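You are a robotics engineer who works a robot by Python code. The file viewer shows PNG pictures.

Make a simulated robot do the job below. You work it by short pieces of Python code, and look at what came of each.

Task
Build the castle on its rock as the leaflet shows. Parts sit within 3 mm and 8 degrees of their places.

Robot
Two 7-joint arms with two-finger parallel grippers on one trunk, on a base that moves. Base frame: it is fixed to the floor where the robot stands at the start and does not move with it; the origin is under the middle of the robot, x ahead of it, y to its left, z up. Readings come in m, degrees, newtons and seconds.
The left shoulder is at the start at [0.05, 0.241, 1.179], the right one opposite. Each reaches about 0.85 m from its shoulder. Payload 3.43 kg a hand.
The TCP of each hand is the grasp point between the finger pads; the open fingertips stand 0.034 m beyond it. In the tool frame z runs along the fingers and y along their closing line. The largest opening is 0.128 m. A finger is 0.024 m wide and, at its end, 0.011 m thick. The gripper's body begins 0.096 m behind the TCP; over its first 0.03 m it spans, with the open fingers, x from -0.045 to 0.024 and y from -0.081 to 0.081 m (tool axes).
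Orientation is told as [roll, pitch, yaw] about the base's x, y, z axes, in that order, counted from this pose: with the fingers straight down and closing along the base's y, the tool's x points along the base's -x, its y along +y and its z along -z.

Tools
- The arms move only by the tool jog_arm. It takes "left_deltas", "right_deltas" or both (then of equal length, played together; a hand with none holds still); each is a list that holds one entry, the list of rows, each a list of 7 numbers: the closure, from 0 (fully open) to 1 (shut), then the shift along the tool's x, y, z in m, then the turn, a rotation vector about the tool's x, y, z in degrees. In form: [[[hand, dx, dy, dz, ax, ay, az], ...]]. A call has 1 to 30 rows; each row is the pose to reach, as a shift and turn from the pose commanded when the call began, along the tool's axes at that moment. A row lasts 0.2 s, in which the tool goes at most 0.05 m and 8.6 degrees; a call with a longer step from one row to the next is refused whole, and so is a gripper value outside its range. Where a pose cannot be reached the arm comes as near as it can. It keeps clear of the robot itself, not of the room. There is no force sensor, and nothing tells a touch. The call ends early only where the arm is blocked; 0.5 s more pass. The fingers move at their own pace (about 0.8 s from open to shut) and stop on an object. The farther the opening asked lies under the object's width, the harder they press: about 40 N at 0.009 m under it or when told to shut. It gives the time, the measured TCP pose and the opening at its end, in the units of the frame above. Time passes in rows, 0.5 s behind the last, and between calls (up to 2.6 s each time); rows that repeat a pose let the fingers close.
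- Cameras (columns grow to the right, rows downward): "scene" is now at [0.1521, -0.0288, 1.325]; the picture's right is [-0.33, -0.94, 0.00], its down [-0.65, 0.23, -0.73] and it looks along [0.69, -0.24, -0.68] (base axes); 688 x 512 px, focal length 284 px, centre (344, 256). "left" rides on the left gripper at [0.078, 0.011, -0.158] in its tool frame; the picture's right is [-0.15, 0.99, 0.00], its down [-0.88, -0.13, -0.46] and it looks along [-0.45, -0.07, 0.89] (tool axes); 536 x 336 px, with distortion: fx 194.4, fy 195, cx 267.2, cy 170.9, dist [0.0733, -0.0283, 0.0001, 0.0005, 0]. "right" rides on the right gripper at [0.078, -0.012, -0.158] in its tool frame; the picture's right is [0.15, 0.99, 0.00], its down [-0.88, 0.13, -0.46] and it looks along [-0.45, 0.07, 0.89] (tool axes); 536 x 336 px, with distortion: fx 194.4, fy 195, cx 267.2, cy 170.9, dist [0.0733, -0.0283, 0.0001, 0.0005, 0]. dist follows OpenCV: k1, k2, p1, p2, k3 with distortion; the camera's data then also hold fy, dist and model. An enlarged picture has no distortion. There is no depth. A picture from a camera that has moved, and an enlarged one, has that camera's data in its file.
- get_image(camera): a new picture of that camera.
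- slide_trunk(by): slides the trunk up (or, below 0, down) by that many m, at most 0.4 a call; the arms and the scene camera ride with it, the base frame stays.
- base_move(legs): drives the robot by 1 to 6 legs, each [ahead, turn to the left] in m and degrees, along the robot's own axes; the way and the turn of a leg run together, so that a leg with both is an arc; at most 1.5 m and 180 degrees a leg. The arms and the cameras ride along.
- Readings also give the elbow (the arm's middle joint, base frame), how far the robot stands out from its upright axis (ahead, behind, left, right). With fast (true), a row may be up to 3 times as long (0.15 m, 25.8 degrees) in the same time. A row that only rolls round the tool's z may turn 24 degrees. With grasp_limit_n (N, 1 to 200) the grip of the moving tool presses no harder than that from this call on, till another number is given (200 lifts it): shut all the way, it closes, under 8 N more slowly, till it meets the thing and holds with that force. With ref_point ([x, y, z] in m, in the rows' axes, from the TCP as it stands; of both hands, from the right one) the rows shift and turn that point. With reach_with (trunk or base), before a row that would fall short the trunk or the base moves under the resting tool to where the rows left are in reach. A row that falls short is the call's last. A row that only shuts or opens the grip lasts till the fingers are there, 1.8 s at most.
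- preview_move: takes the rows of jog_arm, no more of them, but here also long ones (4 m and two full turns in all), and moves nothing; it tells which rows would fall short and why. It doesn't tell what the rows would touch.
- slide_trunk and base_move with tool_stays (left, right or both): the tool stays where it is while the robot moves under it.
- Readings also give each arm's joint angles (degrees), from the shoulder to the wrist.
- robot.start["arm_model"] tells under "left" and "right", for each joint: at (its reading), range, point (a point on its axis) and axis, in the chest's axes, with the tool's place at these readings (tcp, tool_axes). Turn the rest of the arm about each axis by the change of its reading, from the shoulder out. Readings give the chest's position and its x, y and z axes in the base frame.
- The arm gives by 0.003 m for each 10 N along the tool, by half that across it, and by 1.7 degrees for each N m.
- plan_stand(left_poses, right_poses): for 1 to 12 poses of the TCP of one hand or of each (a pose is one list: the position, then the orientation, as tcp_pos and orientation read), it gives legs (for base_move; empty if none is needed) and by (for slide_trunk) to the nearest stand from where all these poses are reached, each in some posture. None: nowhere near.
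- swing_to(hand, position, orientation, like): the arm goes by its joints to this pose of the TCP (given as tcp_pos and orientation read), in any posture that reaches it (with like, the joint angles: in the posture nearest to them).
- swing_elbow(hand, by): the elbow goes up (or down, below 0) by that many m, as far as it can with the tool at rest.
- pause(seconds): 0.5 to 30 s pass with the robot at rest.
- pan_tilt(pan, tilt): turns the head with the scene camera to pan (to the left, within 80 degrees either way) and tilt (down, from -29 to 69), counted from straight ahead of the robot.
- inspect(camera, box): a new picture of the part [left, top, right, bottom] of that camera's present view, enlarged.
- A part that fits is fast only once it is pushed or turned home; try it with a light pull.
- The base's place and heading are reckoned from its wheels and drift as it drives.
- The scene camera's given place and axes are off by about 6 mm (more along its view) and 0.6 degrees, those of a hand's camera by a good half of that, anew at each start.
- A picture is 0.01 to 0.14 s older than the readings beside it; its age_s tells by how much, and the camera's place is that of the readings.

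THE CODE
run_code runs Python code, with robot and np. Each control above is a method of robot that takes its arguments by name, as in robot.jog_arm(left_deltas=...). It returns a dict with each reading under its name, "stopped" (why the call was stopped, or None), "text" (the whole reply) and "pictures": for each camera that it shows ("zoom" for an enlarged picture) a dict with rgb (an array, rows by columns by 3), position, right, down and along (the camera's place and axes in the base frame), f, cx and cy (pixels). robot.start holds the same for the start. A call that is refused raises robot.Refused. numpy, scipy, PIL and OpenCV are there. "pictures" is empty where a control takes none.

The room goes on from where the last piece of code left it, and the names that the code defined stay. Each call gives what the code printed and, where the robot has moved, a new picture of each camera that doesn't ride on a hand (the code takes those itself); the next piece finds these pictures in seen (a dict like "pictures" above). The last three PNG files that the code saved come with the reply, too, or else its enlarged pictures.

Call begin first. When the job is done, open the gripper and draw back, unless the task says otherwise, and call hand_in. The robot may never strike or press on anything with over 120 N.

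Request:
begin()

```text
The code runs in /workdir/runs/start0.
clock: 0.0
left_tcp_pos: [0.5008, 0.0831, 1.0507]
left_orientation: [0.0, 0.0, 0.0]
left_width: 0.1281
left_joint angles: [97.1, 20.3, -80.5, 80.8, -85.2, 102.8, -118.4]
left_elbow: [0.3448, 0.3287, 1.219]
right_tcp_pos: [0.2899, -0.2353, 1.1487]
right_orientation: [0.0, 0.1, 0.0]
right_width: 0.1281
right_joint angles: [-2.9, 136.0, 34.3, 125.3, -37.4, 82.5, -132.4]
right_elbow: [0.078, -0.4482, 1.4054]
trunk travel left (down, up): [-0.35, 0.051]
robot x, y, heading: [-0.0022, 0.0021, 0.2]
stands out: [0.548, 0.28, 0.396, 0.52]
chest position: [0.0001, -0.0013, 1.179]
chest axes: [[1.0, 0.0, 0.0], [0.0, 1.0, 0.0], [0.0, 0.0, 1.0]]
head pan, tilt: [-19.3, 43.2]
at 0 s; pictures: scene
```

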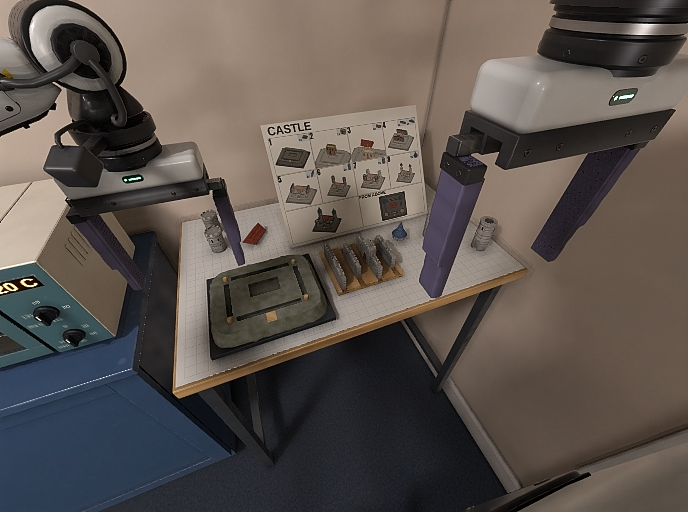

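```python
print(robot.start.keys())
print(robot.start['arm_model'])
from PIL import Image
def save(p,name):
    Image.fromarray(p['rgb']).save(name)
r=robot.inspect(camera='scene',box=[255,95,435,250])
print(r['text']); p=r['pictures']['zoom']; print({k:v for k,v in p.items() if k!='rgb'},p['rgb'].shape)
save(p,'a.png')
r=robot.inspect(camera='scene',box=[190,195,350,370]); save(r['pictures']['zoom'],'b.png')
r=robot.inspect(camera='scene',box=[310,195,520,310]); save(r['pictures']['zoom'],'c.png')
```

```text
dict_keys(['stopped', 'text', 'clock', 'left_tcp_pos', 'left_orientation', 'left_width', 'left_joint angles', 'left_elbow', 'right_tcp_pos', 'right_orientation', 'right_width', 'right_joint angles', 'right_elbow', 'trunk travel left (down, up)', 'robot x, y, heading', 'stands out', 'chest position', 'chest axes', 'head pan, tilt', 'pictures', 'arm_model'])
{'left': {'at': [97.08, 20.32, -80.47, 80.82, -85.22, 102.84, -118.41], 'range': [[-66.0, 170.0], [-23.0, 147.0], [-147.0, 147.0], [2.0, 144.0], [-164.0, 164.0], [-115.0, 115.0], [-172.0, 172.0]], 'point': [[0.05, 0.1767, 0.0], [0.05, 0.2411, 0.0], [0.1365, 0.2735, 0.0108], [0.3449, 0.3303, 0.04], [0.4068, 0.2578, 0.0629], [0.5014, 0.0829, 0.1083], [0.5014, 0.0829, 0.0533]], 'axis': [[0.0, -1.0, 0.0], [-0.1233, 0.0, 0.9924], [-0.9306, -0.3473, -0.1156], [0.1787, -0.1553, -0.9716], [-0.4639, 0.8575, -0.2223], [0.8796, 0.4758, 0.0], [0.0, 0.0001, 1.0]], 'slides': [False, False, False, False, False, False, False], 'tcp': [0.5014, 0.0829, -0.1277], 'tool_axes': [[-1.0, -0.0001, 0.0], [-0.0001, 1.0, -0.0001], [0.0, -0.0001, -1.0]]}, 'right': {'at': [-2.91, 135.98, 34.33, 125.32, -37.36, 82.49, -132.35], 'range': [[-66.0, 170.0], [-23.0, 147.0], [-147.0, 147.0], [2.0, 144.0], [-164.0, 164.0], [-115.0, 115.0], [-172.0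, 172.0]], 'point': [[0.05, -0.1768, 0.0], [0.05, -0.2412, 0.0], [0.0534, -0.3058, 0.0668], [0.0782, -0.4484, 0.2296], [0.1527, -0.3848, 0.2329], [0.289, -0.2353, 0.2064], [0.289, -0.2353, 0.1514]], 'axis': [[0.0, -1.0, 0.0], [-0.9987, 0.0, 0.0507], [0.0365, -0.6949, 0.7182], [-0.5342, 0.5938, 0.6017], [0.668, 0.7327, -0.1301], [-0.739, 0.6737, 0.0001], [0.0003, 0.0004, -1.0]], 'slides': [False, False, False, False, False, False, False], 'tcp': [0.289, -0.2352, -0.0296], 'tool_axes': [[-1.0, 0.0001, -0.0003], [0.0001, 1.0, 0.0004], [0.0003, 0.0004, -1.0]]}}
3.30 times; it has an f, cx and cy of its own
{'position': array([ 0.1521, -0.0288,  1.325 ]), 'right': array([-0.3308, -0.9437,  0.    ]), 'down': array([-0.6462,  0.2265, -0.7288]), 'along': array([ 0.6878, -0.2411, -0.6847]), 'f': 937.5, 'cx': 340.7, 'cy': 531.8, 'age_s': 0.046} (512, 688, 3)
at 0 s; pictures: a.png, b.png, c.png
```

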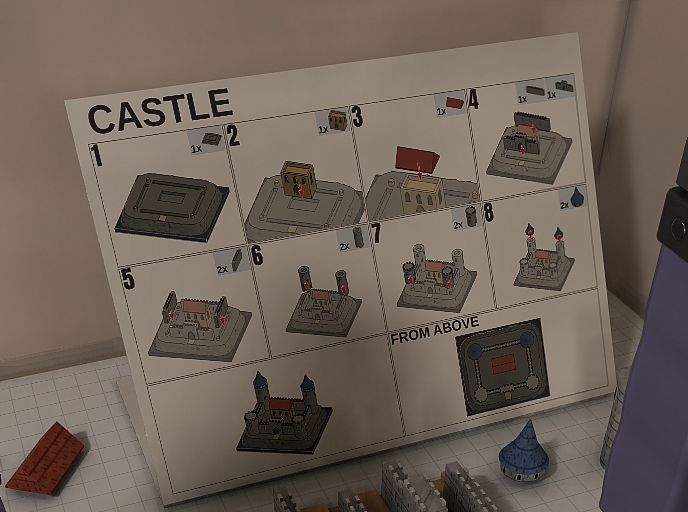

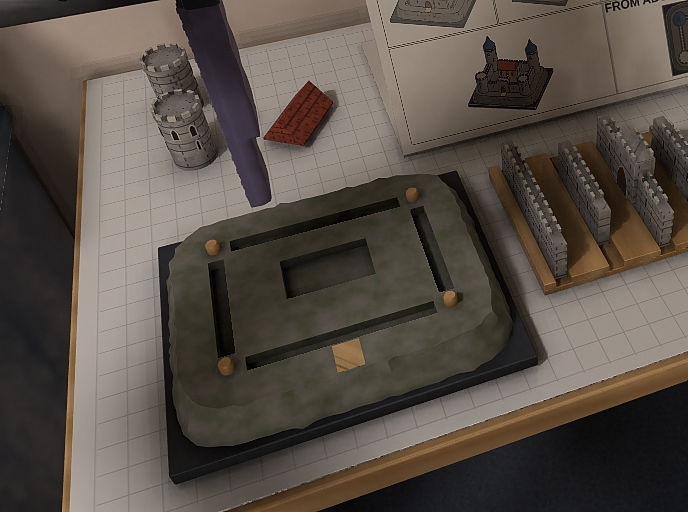

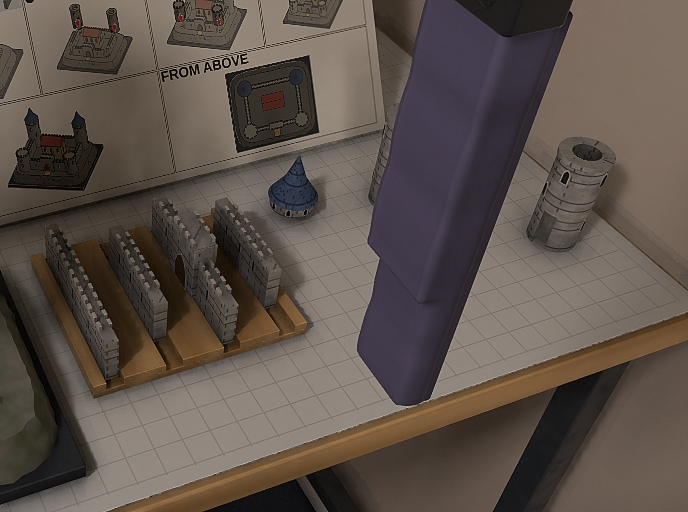

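```python
def zoom(cam,box,name):
    r=robot.inspect(camera=cam,box=box); p=r['pictures']['zoom']; save(p,name); return p
zoom('scene',[266,118,356,188],'a.png')
zoom('scene',[340,105,425,175],'b.png')
zoom('scene',[275,160,365,230],'c.png')
```

```text
at 0 s; pictures: a.png, b.png, c.png
```

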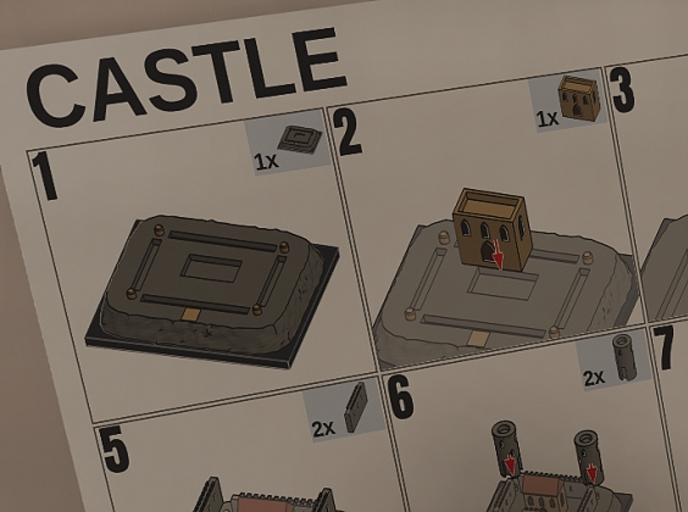

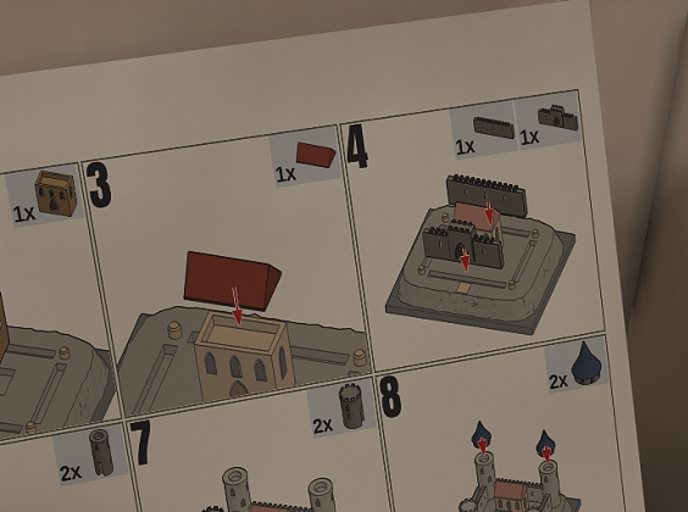

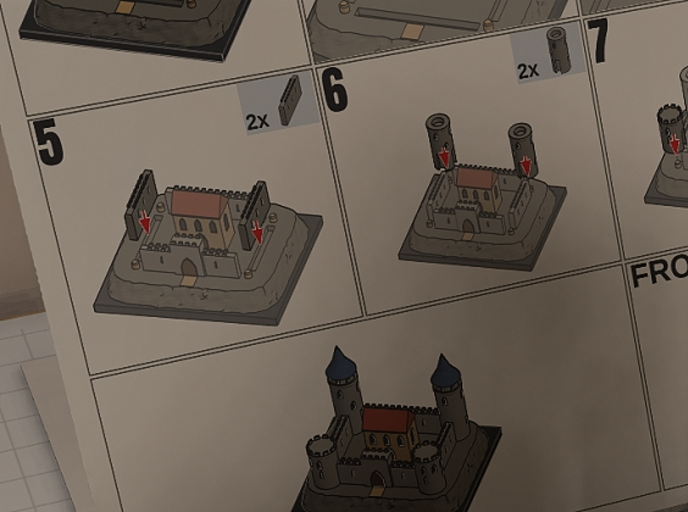

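```python
zoom('scene',[345,150,430,225],'a.png')
for c,n in (('left','b.png'),('right','c.png')):
    r=robot.get_image(camera=c); p=r['pictures'][c]; save(p,n); print({k:v for k,v in p.items() if k!='rgb'})
```

```text
{'position': array([0.425 , 0.0933, 1.2094]), 'right': array([1.466e-01, 9.892e-01, 4.000e-04]), 'down': array([ 0.8805, -0.1307,  0.4558]), 'along': array([ 0.4509, -0.0664, -0.8901]), 'f': 194.4, 'cx': 267.2, 'cy': 170.9, 'fy': 195.0, 'dist': array([ 0.0733, -0.0283,  0.0001,  0.0005,  0.    ]), 'model': 'radial', 'age_s': 0.027}
{'position': array([ 0.2112, -0.2473,  1.308 ]), 'right': array([-0.1453,  0.9894, -0.    ]), 'down': array([0.8798, 0.1292, 0.4574]), 'along': array([ 0.4526,  0.0664, -0.8892]), 'f': 194.4, 'cx': 267.2, 'cy': 170.9, 'fy': 195.0, 'dist': array([ 0.0733, -0.0283,  0.0001,  0.0005,  0.    ]), 'model': 'radial', 'age_s': 0.02}
at 0 s; pictures: a.png, b.png, c.png
```

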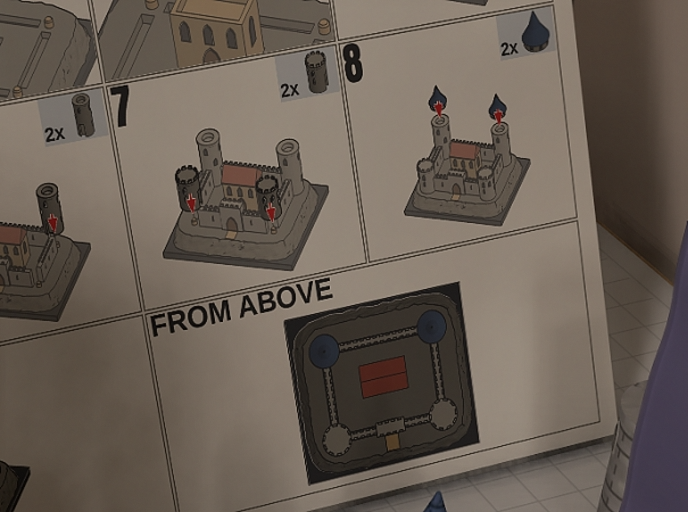

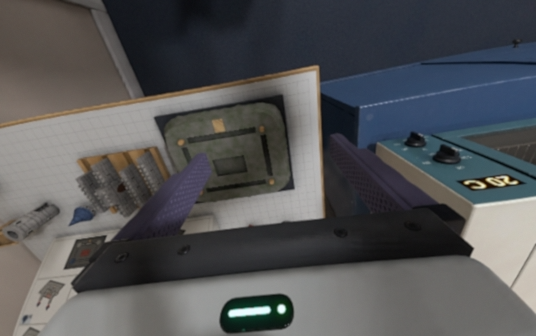

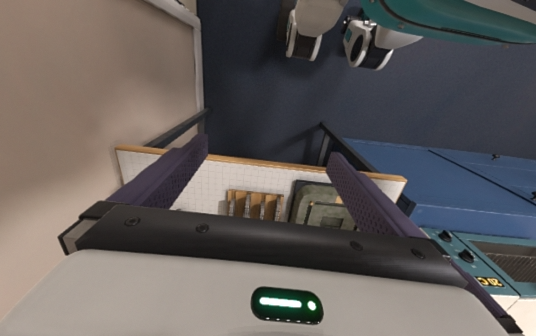

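```python
import cv2, pickle
from scipy.spatial.transform import Rotation as Rot
from PIL import ImageDraw
np.set_printoptions(precision=4,suppress=True,linewidth=150)
def Kd(p):
    K=np.array([[p['f'],0,p['cx']],[0,p.get('fy',p['f']),p['cy']],[0,0,1.]])
    return K,np.array(p.get('dist',np.zeros(5)),float)
def Rcam(p):
    M=np.array([p['right'],p['down'],p['along']],float).T
    u,s,vt=np.linalg.svd(M); return u@vt
def ray(p,uv):
    K,d=Kd(p)
    n=cv2.undistortPointsIter(np.array([[uv]],float),K,d,None,None,(3,50,1e-10))[0,0]
    v=Rcam(p)@np.array([n[0],n[1],1.]); return np.array(p['position'],float),v/np.linalg.norm(v)
def onz(p,uv,z):
    o,v=ray(p,uv); return o+v*(z-o[2])/v[2]
def proj(p,X):
    X=np.atleast_2d(np.array(X,float)); K,d=Kd(p)
    Y=(X-p['position'])@Rcam(p)
    return cv2.projectPoints(Y,np.zeros(3),np.zeros(3),K,d)[0][:,0]
def tri(obs):
    A=np.zeros((3,3));b=np.zeros(3);rs=[]
    for p,uv in obs:
        o,v=ray(p,uv);M=np.eye(3)-np.outer(v,v);A+=M;b+=M@o;rs.append((o,M))
    X=np.linalg.solve(A,b); return X,np.array([np.linalg.norm(M@(X-o)) for o,M in rs])
def img(c): return robot.get_image(camera=c)['pictures'][c]
S=img('scene');L=img('left');R_=img('right')
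print(tri([(S,(173,392)),(L,(318,68)),(R_,(406,178))]))
print(tri([(S,(529,269)),(R_,(115,148))]))
print(tri([(S,(271,316)),(L,(219,125))]))
```

```text
(array([0.4349, 0.1852, 0.811 ]), array([0.0042, 0.0027, 0.0053]))
(array([ 0.439 , -0.585 ,  0.8527]), array([0.0038, 0.0038]))
(array([ 0.4962, -0.0018,  0.8711]), array([0.0003, 0.0003]))
at 0 s; pictures: none, as the robot has not moved
```

```python
R0=np.diag([-1.,1,-1])
def o2R(o): return Rot.from_euler('xyz',o,degrees=True).as_matrix()@R0
def R2o(R): return Rot.from_matrix(R@R0.T).as_euler('xyz',degrees=True)
def Ryaw(y,pitch=0,roll=0): return o2R([roll,pitch,y])
state={'r':robot.start}
def pose(h,r=None):
    r=r or state['r']; return np.array(r[h+'_tcp_pos'],float),o2R(r[h+'_orientation'])
def upd(r):
    if 'left_tcp_pos' in r: state['r']=r
    return r
r=upd(robot.pan_tilt(pan=-60,tilt=35)); print(r['text'])
save(img('scene'),'a.png')
r=upd(robot.pan_tilt(pan=30,tilt=35))
save(img('scene'),'b.png')
r=upd(robot.pan_tilt(pan=-19.3,tilt=43.2))
```

```text
clock: 1.5
left_tcp_pos: [0.5008, 0.0831, 1.0507]
left_orientation: [0.0, 0.0, 0.0]
left_width: 0.1281
left_joint angles: [97.1, 20.3, -80.5, 80.8, -85.2, 102.8, -118.4]
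left_elbow: [0.3448, 0.3287, 1.219]
right_tcp_pos: [0.2899, -0.2353, 1.1487]
right_orientation: [0.0, 0.1, 0.0]
right_width: 0.1281
right_joint angles: [-2.9, 136.0, 34.3, 125.3, -37.4, 82.5, -132.4]
right_elbow: [0.078, -0.4482, 1.4054]
trunk travel left (down, up): [-0.35, 0.051]
robot x, y, heading: [-0.0022, 0.0021, 0.2]
stands out: [0.548, 0.28, 0.396, 0.52]
chest position: [0.0001, -0.0013, 1.179]
chest axes: [[1.0, 0.0, 0.0], [0.0, 1.0, 0.0], [0.0, 0.0, 1.0]]
head pan, tilt: [-60.0, 35.0]
at 5 s; pictures: scene, a.png, b.png
```

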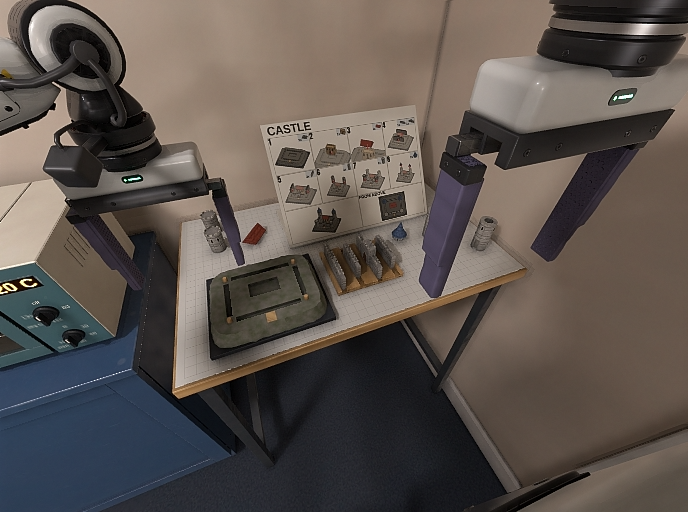

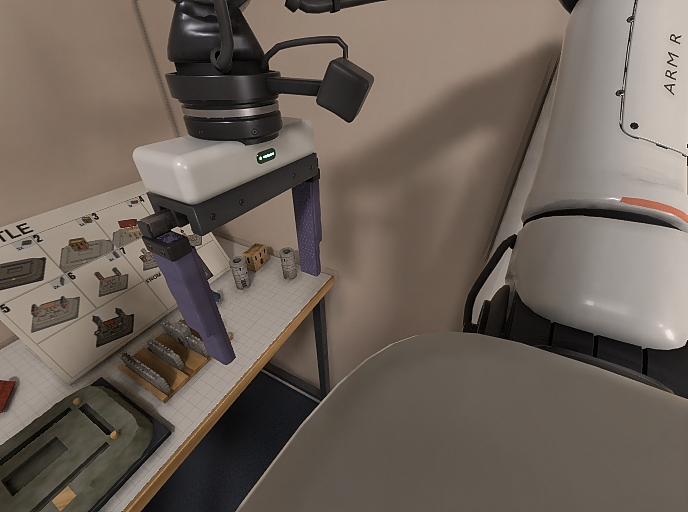

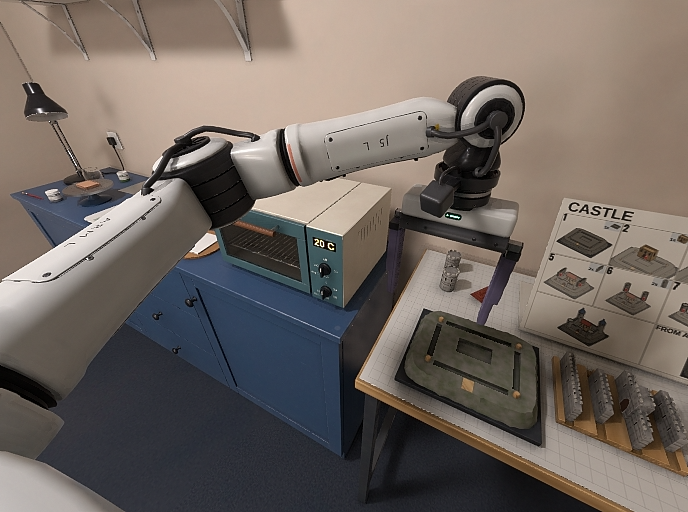

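```python
r=upd(robot.pan_tilt(pan=-60,tilt=35))
S2=img('scene')
Za=zoom('scene',[200,220,340,320],'a.png')
r=upd(robot.pan_tilt(pan=30,tilt=35))
S3=img('scene')
Zb=zoom('scene',[410,235,540,335],'b.png')
r=upd(robot.pan_tilt(pan=-19.3,tilt=43.2))
```

```text
at 10 s; pictures: scene, a.png, b.png
```

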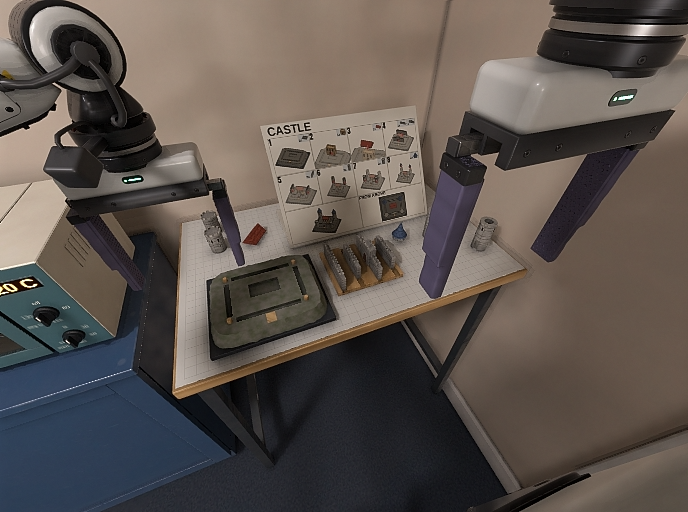

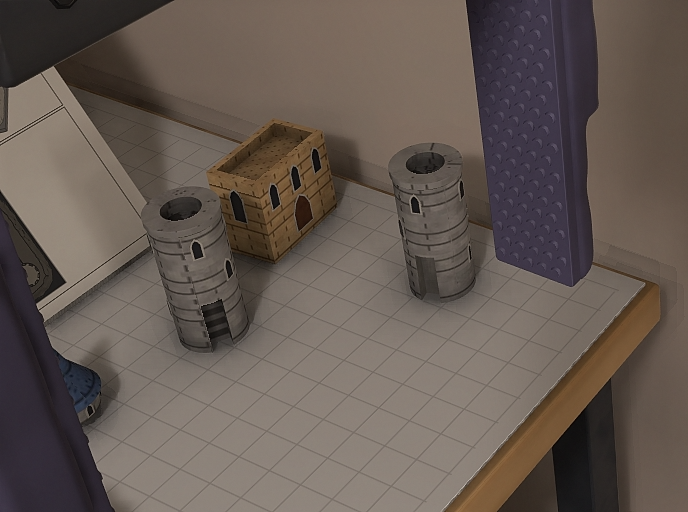

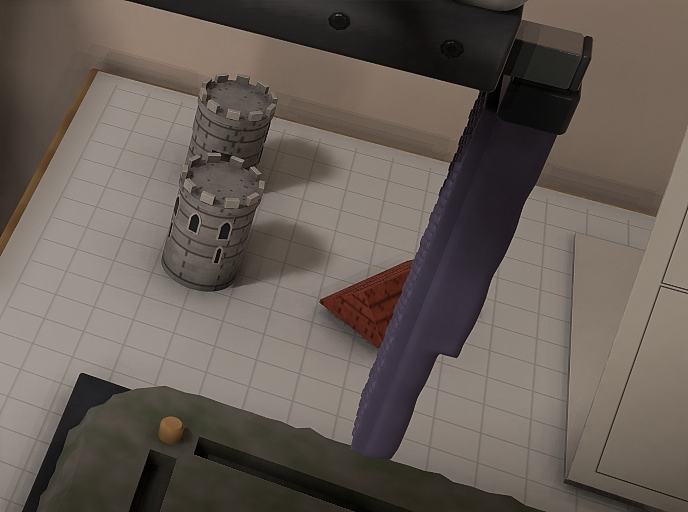

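```python
import time
for n,uv in dict(bl=(291,248),br=(428,213),tblFL=(173,392),tblFR=(529,269),tblBL=(181,222),twrR=(482,248),cone=(400,238),roof=(254,236),tw1=(218,248)).items():
    print(n,onz(S,uv,0.83))
print('top left',tri([(S,(261,125)),(S3,(563,198))]))
print('top right',tri([(S,(415,105)),(S2,(142,181))]))
print('FL',tri([(S,(173,392)),(S3,(355,384))]))
print('FR',tri([(S,(529,269)),(S2,(334,277))]))
cmd={h:pose(h) for h in ('left','right')}
grip={'left':0.0,'right':0.0}
def rows_to(h,wps,step=0.03,astep=7,g=None):
    p0,Rs=cmd[h]; rows=[]; pa,Ra=p0,Rs
    gg=grip[h] if g is None else g
    for pb,Rb in wps:
        pb=np.array(pb,float)
        rv=Rot.from_matrix(Ra.T@Rb).as_rotvec()
        n=max(1,int(np.ceil(np.linalg.norm(pb-pa)/step-1e-9)),int(np.ceil(np.degrees(np.linalg.norm(rv))/astep-1e-9)))
        for i in range(1,n+1):
            t=i/n; rows.append((pa+(pb-pa)*t,Ra@Rot.from_rotvec(rv*t).as_matrix()))
        pa,Ra=pb,Rb
    return rows,gg
def enc(base,rows,gg):
    p0,Rs=base
    return [[float(gg)]+list(map(float,Rs.T@(p-p0)))+list(map(float,np.degrees(Rot.from_matrix(Rs.T@R).as_rotvec()))) for p,R in rows]
def rep(h,r=None):
    r=r or state['r']; p,R=pose(h,r)
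    e=p-cmd[h][0]; a=np.degrees(Rot.from_matrix(R@cmd[h][1].T).as_rotvec())
    print(f"{h} t={r['clock']} pos={p} ori={r[h+'_orientation']} w={r[h+'_width']} err_mm={np.round(e*1000,1)} aerr={np.round(a,1)} stop={r['stopped']}")
    return e
def path(h,wps,step=0.03,astep=7,g=None,quiet=False,**kw):
    rows,gg=rows_to(h,wps,step,astep,g); grip[h]=gg
    while rows:
        # keep each call under 150 deg of turn
        n=min(len(rows),20); ch,rows=rows[:n],rows[n:]
        r=upd(robot.jog_arm(**{h+'_deltas':[enc(cmd[h],ch,gg)]},**kw))
        cmd[h]=ch[-1]
        p,R=pose(h)
        if r['stopped'] or np.linalg.norm(p-cmd[h][0])>0.008:
            print('!!',r['text']); rep(h); cmd[h]=pose(h); raise RuntimeError('stopped')
    if not quiet: rep(h)
    return r
def go(h,p=None,R=None,**kw):
    return path(h,[(cmd[h][0] if p is None else p,cmd[h][1] if R is None else R)],**kw)
def by(h,d,**kw): return go(h,cmd[h][0]+np.array(d,float),**kw)
def prev(h,wps):
    rows,gg=rows_to(h,wps,0.2,40)
    r=robot.preview_move(**{h+'_deltas':[enc(cmd[h],rows,gg)]}); print(r['text']); return r
def setw(h,w=None,g=None,**kw):
    gg=g if g is not None else 1-w/0.128
    grip[h]=gg
    r=upd(robot.jog_arm(**{h+'_deltas':[[[float(gg),0,0,0,0,0,0]]]},**kw)); rep(h); return r
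prev('right',[((0.52,-0.40,1.08),Ryaw(0))])
```

```text
bl [ 0.7243 -0.0819  0.83  ]
br [ 0.7449 -0.5069  0.83  ]
tblFL [0.4285 0.18   0.83  ]
tblFR [ 0.4572 -0.6119  0.83  ]
tblBL [0.9435 0.1981 0.83  ]
twrR [ 0.5584 -0.5552  0.83  ]
cone [ 0.6665 -0.3712  0.83  ]
roof [0.8072 0.0042 0.83  ]
tw1 [0.7877 0.099  0.83  ]
top left (array([ 0.8786, -0.0754,  1.0907]), array([0.0006, 0.0006]))
top right (array([ 0.5054, -0.2517,  1.2129]), array([0.0015, 0.0015]))
FL (array([0.4219, 0.1774, 0.8358]), array([0.003, 0.003]))
FR (array([ 0.4467, -0.5954,  0.8413]), array([0.0031, 0.0031]))
every row is in reach
at 10 s; pictures: scene
```

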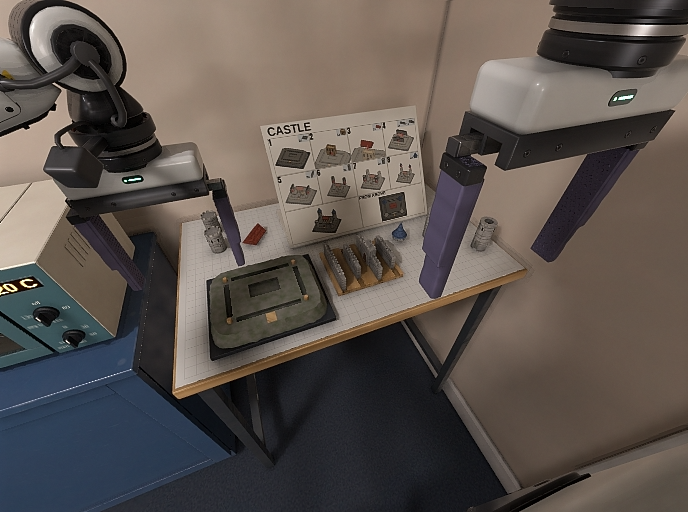

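```python
for uv in [(440,398),(470,440),(500,485),(410,338)]: print(onz(S,uv,0.0))
print(onz(Za,(350,180),0.835),onz(Za,(640,280),0.835),onz(Za,(80,90),0.835))
go('right',(0.40,-0.26,1.13),Ryaw(0)); print(state['r']['right_elbow'],state['r']['stands out'])
go('right',(0.55,-0.30,1.08),Ryaw(0)); print(state['r']['right_elbow'],state['r']['stands out'],state['r']['right_joint angles'],state['r']['chest position'])
P1=img('right'); save(P1,'a.png')
```

```text
[ 0.471  -0.5932  0.    ]
[ 0.2918 -0.6164  0.    ]
[ 0.136  -0.6295  0.    ]
[ 0.7798 -0.6136  0.    ]
[ 0.6739 -0.5955  0.835 ] [ 0.4613 -0.6018  0.835 ] [ 0.9119 -0.5854  0.835 ]
right t=11.4 pos=[ 0.4005 -0.2592  1.1302] ori=[0.0, 0.3, 0.0] w=0.1281 err_mm=[0.5 0.8 0.2] aerr=[0.  0.3 0. ] stop=None
[0.1657, -0.4443, 1.3857] [0.547, 0.28, 0.397, 0.52]
right t=13.0 pos=[ 0.5487 -0.301   1.0811] ori=[0.1, 0.3, 0.0] w=0.1281 err_mm=[-1.3 -1.   1.1] aerr=[ 0.1  0.3 -0. ] stop=None
[0.2683, -0.4041, 1.3267] [0.594, 0.28, 0.396, 0.477] [-52.5, 145.5, 49.1, 70.1, -55.7, 85.9, -156.8] [-0.0001, -0.0013, 1.1787]
at 13 s; pictures: scene, a.png
```

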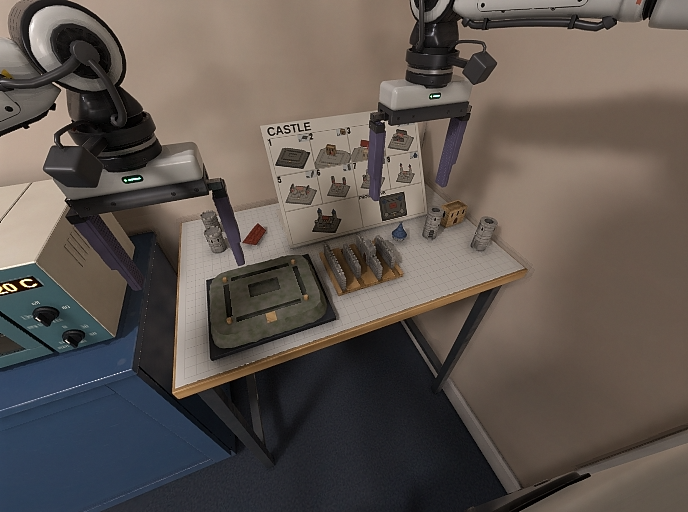

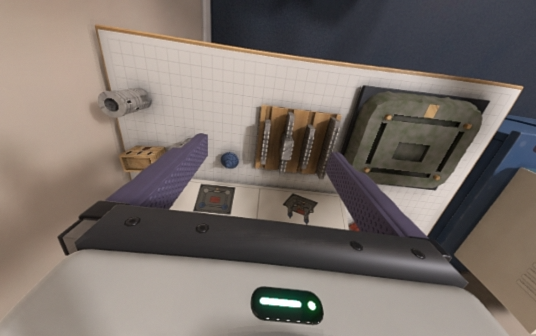

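```python
print('oven top FR',tri([(S,(42,262)),(S3,(342,236))]),'top BR',tri([(S,(60,178)),(S3,(391,188))]),'bottom FR',tri([(S,(116,335)),(S3,(343,308))]))
prev('left',[((0.72,0.06,1.10),Ryaw(0))])
```

```text
oven top FR (array([0.639 , 0.3347, 0.9948]), array([0.0017, 0.0017])) top BR (array([0.6126, 0.217 , 1.1422]), array([0.0034, 0.0034])) bottom FR (array([0.6065, 0.3124, 0.8026]), array([0.0008, 0.0008]))
left hand would fall short: row 2 (row 2: joint 4 at its end (1 is at the shoulder); short by 0.103 m and 0.0 degrees; no clear posture reaches the last pose from here; it does with the base 0.2 m ahead and 0.0 to the left; with reach_with the robot looks for a place from which the rows are in reach)
at 13 s; pictures: scene
```

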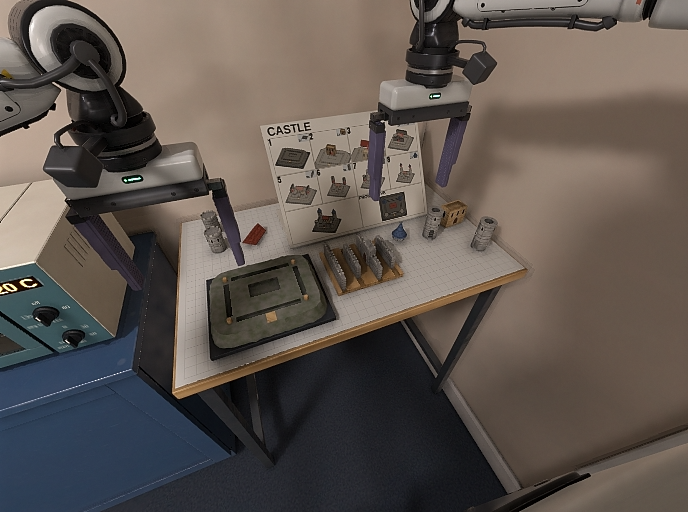

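```python
r=upd(robot.pan_tilt(pan=0,tilt=69))
S4=img('scene')
print(robot.plan_stand(left_poses=[[0.86,0.11,0.88,0,0,0],[0.80,0.0,0.86,0,0,0],[0.55,0.05,0.95,0,0,0]])['text'])
print(robot.plan_stand(right_poses=[[0.67,-0.54,0.88,0,0,0],[0.58,0.0,0.9,0,0,0],[0.65,0.08,1.0,0,0,0]])['text'])
```

```text
legs: [[0.0, -18.4], [0.2372, 0.0], [0.0, -11.6]]
by: -0.2
legs: [[0.0, -26.6], [0.1677, 0.0], [0.0, 56.6]]
by: 0.0
at 14 s; pictures: scene
```

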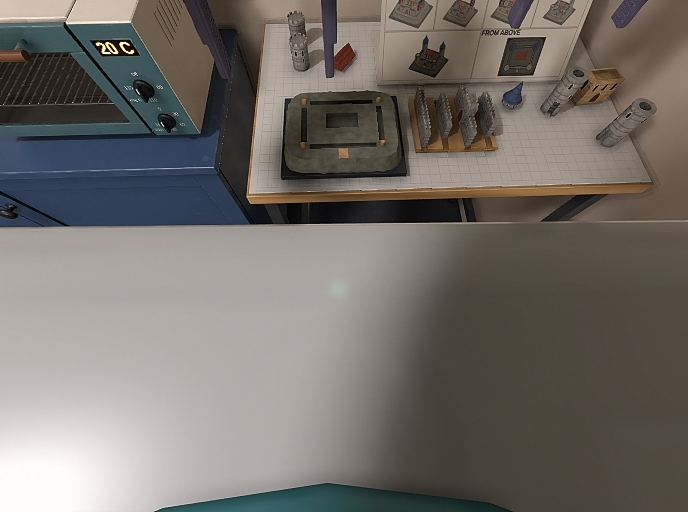

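```python
for uv in [(305,58),(372,68),(440,35),(325,165),(200,140)]: print(uv,onz(R_,uv,0.05))
go('left',(0.48,0.083,1.10),Ryaw(0,pitch=30))
P=img('left'); print(P['along']); save(P,'a.png')
Z=zoom('left',[110,0,430,200],'b.png')
print(state['r']['text'])
```

```text
(305, 58) [ 0.131  -0.0487  0.05  ]
(372, 68) [0.129  0.3319 0.05  ]
(440, 35) [-0.0586  0.6163  0.05  ]
(325, 165) [0.7451 0.2469 0.05  ]
(200, 140) [ 0.688  -0.6305  0.05  ]
left t=15.7 pos=[0.4799 0.0835 1.1019] ori=[-0.4, 29.9, -0.1] w=0.1281 err_mm=[-0.1  0.5  1.9] aerr=[-0.3 -0.1  0.1] stop=None
[-0.0507 -0.0721 -0.9961]
clock: 15.7
left_tcp_pos: [0.4799, 0.0835, 1.1019]
left_orientation: [-0.4, 29.9, -0.1]
left_width: 0.1281
left_joint angles: [112.7, 2.8, -116.9, 42.1, -38.0, 115.2, -141.7]
left_elbow: [0.3383, 0.2407, 1.2884]
right_tcp_pos: [0.5483, -0.3012, 1.081]
right_orientation: [0.0, 0.1, 0.0]
right_width: 0.1281
right_joint angles: [-52.3, 145.3, 49.1, 70.6, -55.9, 85.7, -156.5]
right_elbow: [0.2671, -0.403, 1.3279]
left joints allow a turn about the tool's z of: [30.0, -320.0]
trunk travel left (down, up): [-0.35, 0.051]
robot x, y, heading: [-0.0022, 0.0021, 0.2]
stands out: [0.656, 0.28, 0.313, 0.478]
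chest position: [0.0002, -0.0011, 1.1787]
chest axes: [[1.0, 0.0, -0.0001], [0.0, 1.0, -0.0003], [0.0001, 0.0003, 1.0]]
head pan, tilt: [-0.1, 68.7]
at 16 s; pictures: scene, a.png, b.png
```

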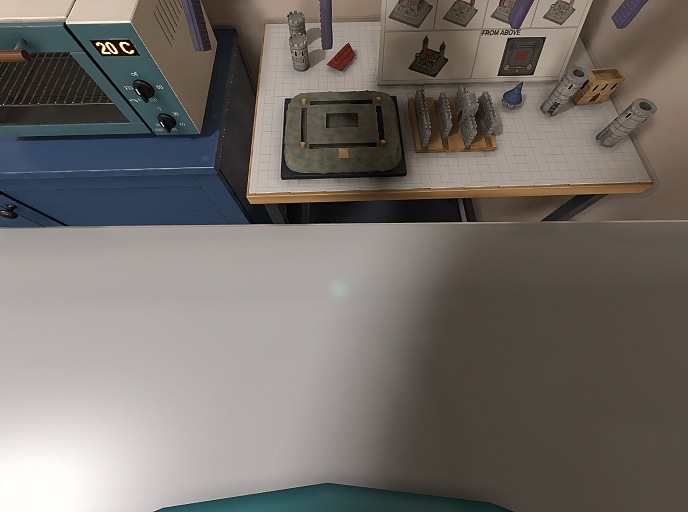

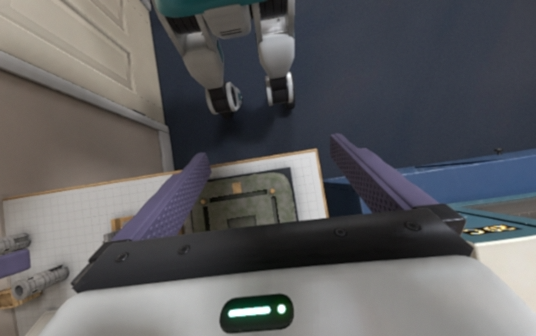

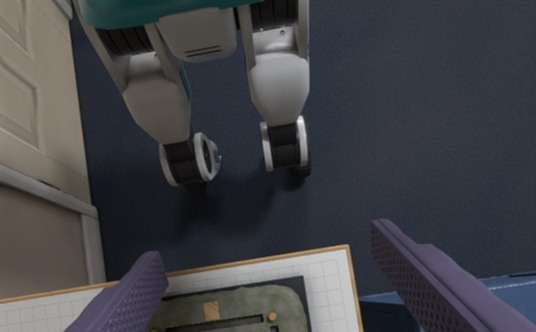

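```python
go('left',(0.38,0.12,1.10),Ryaw(0))
go('right',(0.38,-0.26,1.10),Ryaw(0))
print(state['r']['stands out'],state['r']['left_elbow'],state['r']['right_elbow'])
r=upd(robot.base_move(legs=[[0.18,0]])); print(r['text'])
cmd={h:pose(h) for h in ('left','right')}
r=upd(robot.pan_tilt(pan=-10,tilt=48))
save(img('left'),'a.png'); save(img('right'),'b.png')
```

```text
left t=17.2 pos=[0.3815 0.1198 1.1006] ori=[0.1, -0.2, 0.0] w=0.1281 err_mm=[ 1.5 -0.2  0.6] aerr=[ 0.1 -0.2  0. ] stop=None
right t=18.8 pos=[ 0.3793 -0.2589  1.0998] ori=[0.0, -0.2, -0.1] w=0.1281 err_mm=[-0.7  1.1 -0.2] aerr=[-0.  -0.2 -0.1] stop=None
[0.427, 0.28, 0.45, 0.546] [0.2437, 0.3833, 1.3767] [0.1659, -0.4733, 1.3475]
clock: 20.6
left_tcp_pos: [0.5661, 0.1182, 1.1011]
left_orientation: [0.0, 0.2, -0.1]
left_width: 0.1281
left_joint angles: [138.0, 30.2, -117.0, 108.9, -51.1, 79.7, -114.9]
left_elbow: [0.4258, 0.3823, 1.381]
right_tcp_pos: [0.5616, -0.2611, 1.1008]
right_orientation: [0.0, -0.1, -0.1]
right_width: 0.1281
right_joint angles: [-30.5, 129.2, 47.7, 114.1, -55.9, 85.1, -131.8]
right_elbow: [0.3483, -0.4729, 1.3532]
trunk travel left (down, up): [-0.35, 0.051]
robot x, y, heading: [0.1832, -0.0008, -0.1]
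stands out: [0.428, 0.28, 0.449, 0.545]
chest position: [0.184, -0.0006, 1.1789]
chest axes: [[1.0, -0.0029, -0.0005], [0.0029, 1.0, 0.0], [0.0005, 0.0, 1.0]]
head pan, tilt: [0.0, 68.7]
at 22 s; pictures: scene, a.png, b.png
```

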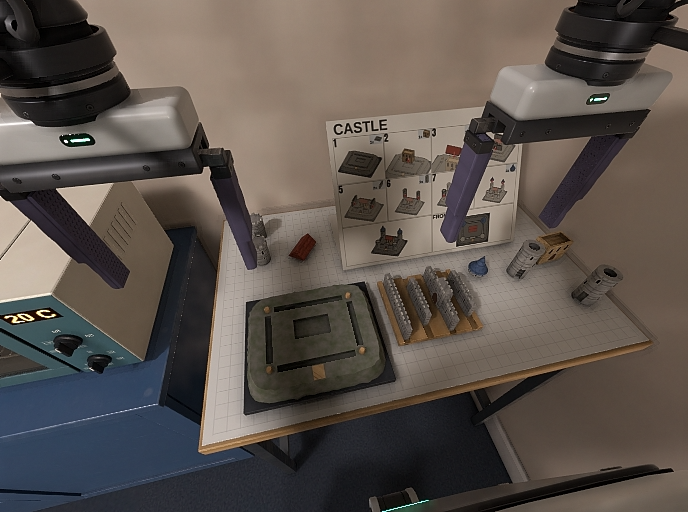

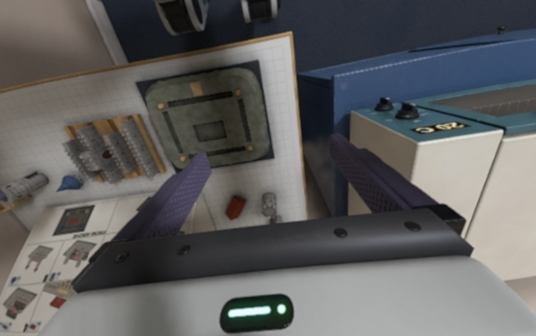

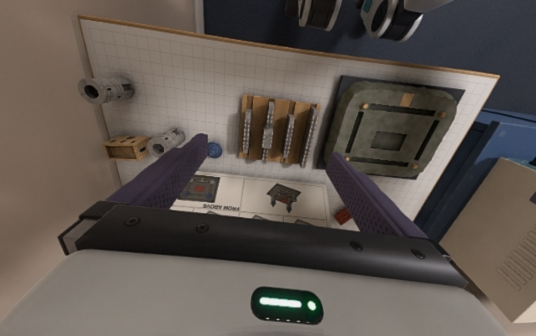

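```python
S5=img('scene')
zoom('scene',[460,200,640,320],'a.png')
zoom('scene',[215,190,365,290],'b.png')
zoom('scene',[370,245,500,350],'c.png')
```

```text
at 22 s; pictures: a.png, b.png, c.png
```

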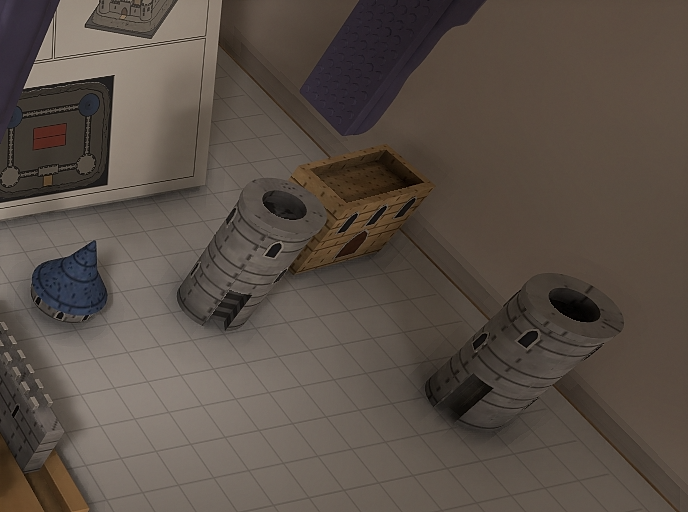

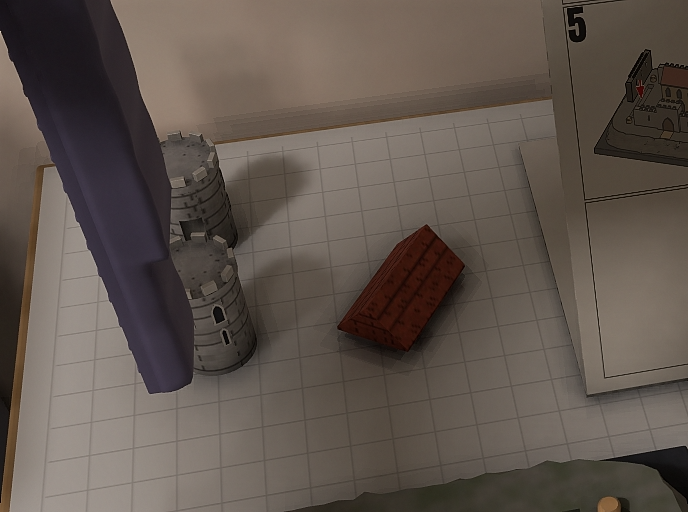

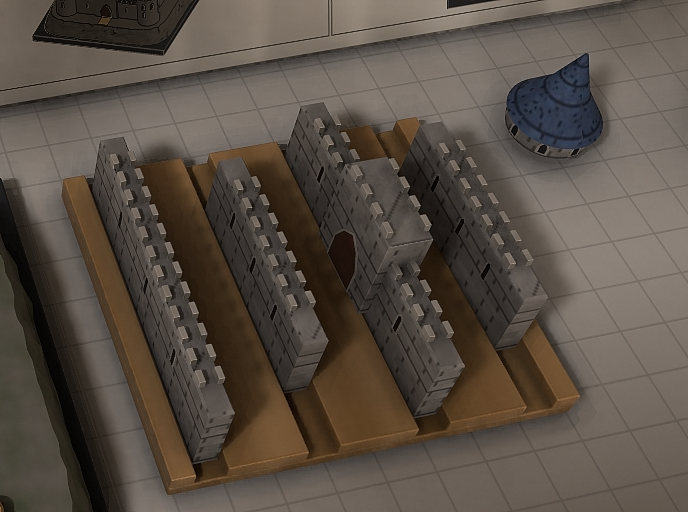

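```python
print('TL',tri([(S,(261,125)),(S5,(326,122)),(S3,(563,198))]))
print('TR',tri([(S,(415,105)),(S4,(600,0))][:1]+[(S5,(521,104))]))
print('BL',tri([(S,(291,248)),(S5,(343,269)),(S3,(519,329))]))
print('BR',onz(S5,(514,244),0.835))
print('FL',tri([(S,(173,392)),(S5,(199,448))]),'FR',tri([(S,(529,269)),(S5,(652,341))]))
prev('right',[((0.70,-0.45,1.15),Ryaw(0))])
prev('left',[((0.75,0.08,1.10),Ryaw(0))])
prev('left',[((0.80,0.10,1.05),Ryaw(-60,pitch=-20))])
```

```text
TL (array([ 0.8737, -0.076 ,  1.0921]), array([0.0011, 0.0022, 0.0015]))
TR (array([ 0.9022, -0.5006,  1.0882]), array([0.0022, 0.0022]))
BL (array([ 0.74  , -0.0848,  0.8172]), array([0.0016, 0.0013, 0.0004]))
BR [ 0.7298 -0.4979  0.835 ]
FL (array([0.4459, 0.1917, 0.7985]), array([0.0014, 0.0014])) FR (array([ 0.4685, -0.6333,  0.8109]), array([0.0007, 0.0007]))
every row is in reach
every row is in reach
left hand would fall short: row 2 (row 2: joint 7 at its end (1 is at the shoulder); short by 0.057 m and 15.0 degrees; another posture of the arm reaches the last pose; with reach_with the robot looks for a place from which the rows are in reach)
at 22 s; pictures: scene
```

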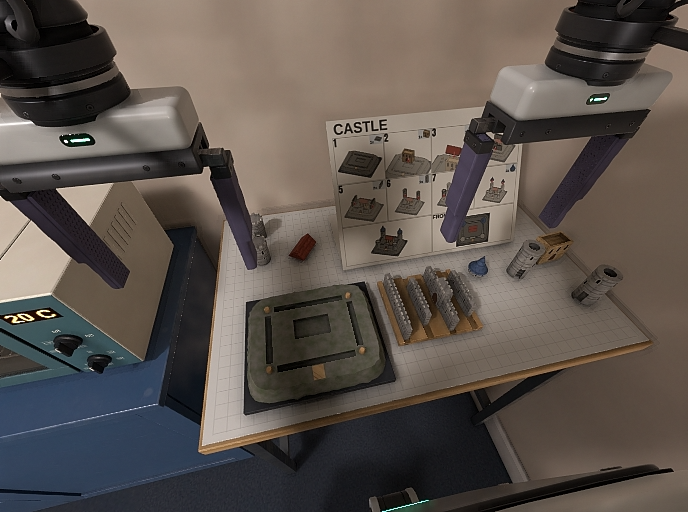

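```python
go('left',(0.76,0.10,1.08),Ryaw(0))
L1=img('left'); save(L1,'a.png')
prev('left',[((0.82,0.06,1.06),Ryaw(-40,pitch=-20))])
prev('left',[((0.80,0.10,1.05),Ryaw(-30,pitch=-10))])
print(state['r']['text'])
```

```text
left t=23.7 pos=[0.7564 0.1005 1.0819] ori=[0.0, 0.3, -0.1] w=0.1281 err_mm=[-3.6  0.5  1.9] aerr=[ 0.   0.3 -0.1] stop=None
left hand would fall short: row 2 (row 2: joint 7 at its end (1 is at the shoulder); short by 0.005 m and 3.0 degrees; another posture of the arm reaches the last pose; with reach_with the robot looks for a place from which the rows are in reach)
every row is in reach
clock: 23.7
left_tcp_pos: [0.7564, 0.1005, 1.0819]
left_orientation: [0.0, 0.3, -0.1]
left_width: 0.1281
left_joint angles: [117.6, 9.4, -118.4, 54.7, -54.5, 88.7, -142.1]
left_elbow: [0.5138, 0.2732, 1.3092]
right_tcp_pos: [0.5617, -0.2611, 1.1012]
right_orientation: [0.0, -0.1, -0.1]
right_width: 0.1281
right_joint angles: [-30.5, 129.2, 47.7, 114.1, -55.9, 85.2, -131.8]
right_elbow: [0.3483, -0.4729, 1.3532]
left joints allow a turn about the tool's z of: [30.0, -320.0]
trunk travel left (down, up): [-0.35, 0.051]
robot x, y, heading: [0.181, -0.0018, -0.1]
stands out: [0.623, 0.28, 0.349, 0.545]
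chest position: [0.1841, -0.0006, 1.1788]
chest axes: [[1.0, -0.0029, 0.0001], [0.0029, 1.0, 0.0], [-0.0001, 0.0, 1.0]]
head pan, tilt: [-10.0, 48.0]
at 24 s; pictures: scene, a.png
```

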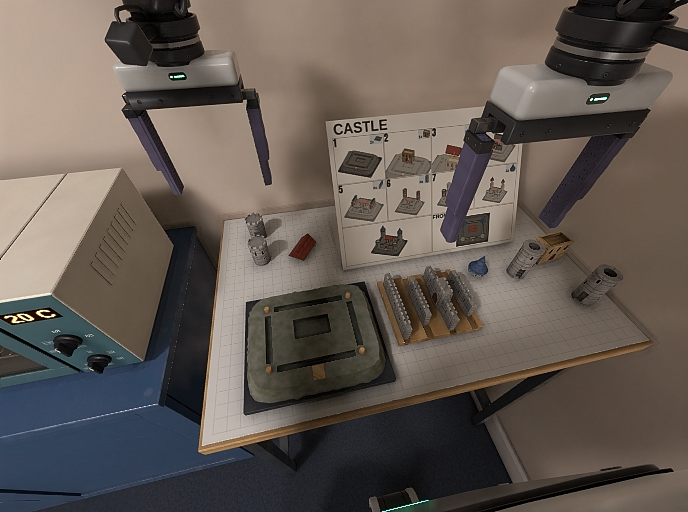

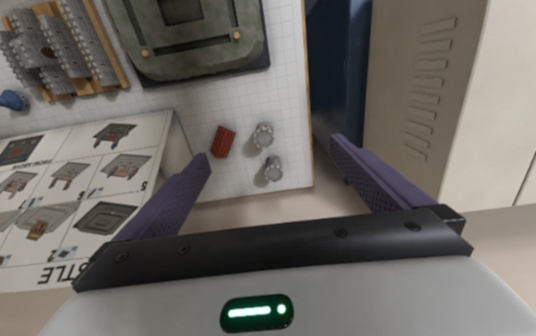

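```python
zoom('left',[160,95,310,205],'a.png')
go('left',(0.82,0.10,1.06),Ryaw(-30,pitch=-12))
L2=img('left'); save(L2,'b.png')
```

```text
left t=25.2 pos=[0.8188 0.1003 1.0605] ori=[0.1, -12.1, -30.1] w=0.1281 err_mm=[-1.2  0.3  0.5] aerr=[ 0.  -0.1 -0.1] stop=None
at 25 s; pictures: scene, a.png, b.png
```

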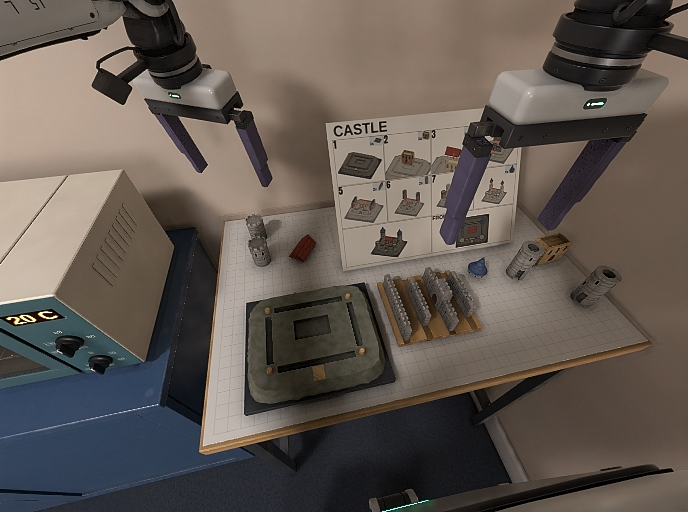

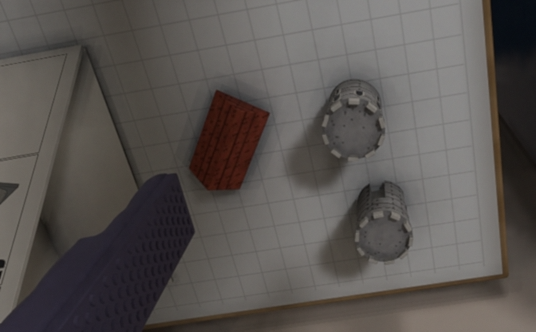

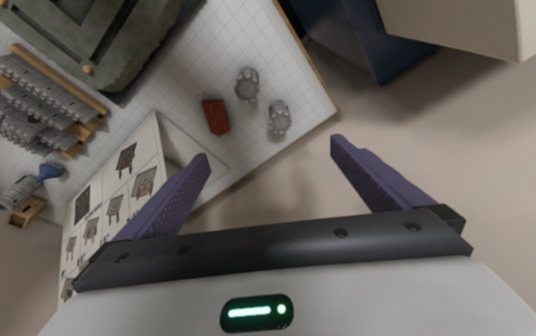

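```python
zoom('left',[120,100,270,240],'a.png')
go('left',(0.66,0.14,1.10),Ryaw(0))
go('right',(0.70,-0.40,1.15),Ryaw(0)); print(state['r']['right_elbow'],state['r']['stands out'],state['r']['right_joint angles'])
R1=img('right'); save(R1,'b.png')
```

```text
left t=26.8 pos=[0.659  0.1386 1.1001] ori=[-0.1, -0.5, 0.0] w=0.1281 err_mm=[-1.  -1.4  0.1] aerr=[-0.1 -0.5 -0. ] stop=None
right t=28.6 pos=[ 0.6985 -0.398   1.1495] ori=[0.2, 0.1, -0.1] w=0.1281 err_mm=[-1.5  2.  -0.5] aerr=[ 0.2  0.1 -0.1] stop=None
[0.4058, -0.4429, 1.3418] [0.562, 0.28, 0.448, 0.512] [-43.3, 137.4, 46.0, 65.4, -57.0, 96.5, -168.4]
at 29 s; pictures: scene, a.png, b.png
```

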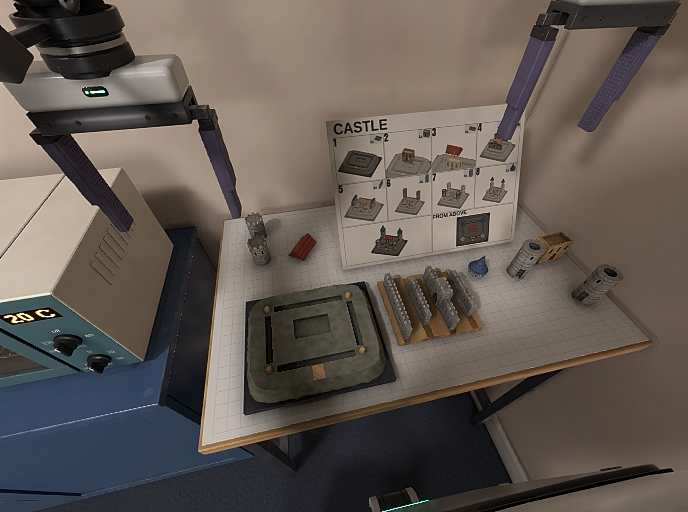

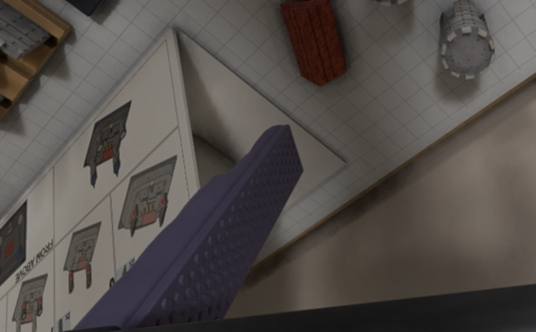

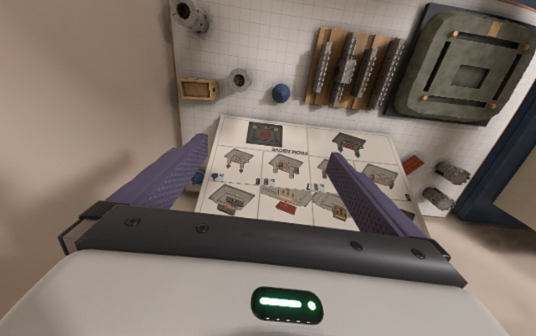

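```python
zoom('right',[150,110,270,220],'a.png')
setw('right',g=1.0)
R2=img('right'); save(R2,'b.png')
Z=zoom('right',[150,110,270,220],'c.png')
```

```text
right t=29.9 pos=[ 0.6983 -0.3982  1.1497] ori=[0.1, 0.1, -0.1] w=0.0001 err_mm=[-1.7  1.8 -0.3] aerr=[ 0.1  0.1 -0.1] stop=None
at 30 s; pictures: scene, a.png, b.png, c.png
```

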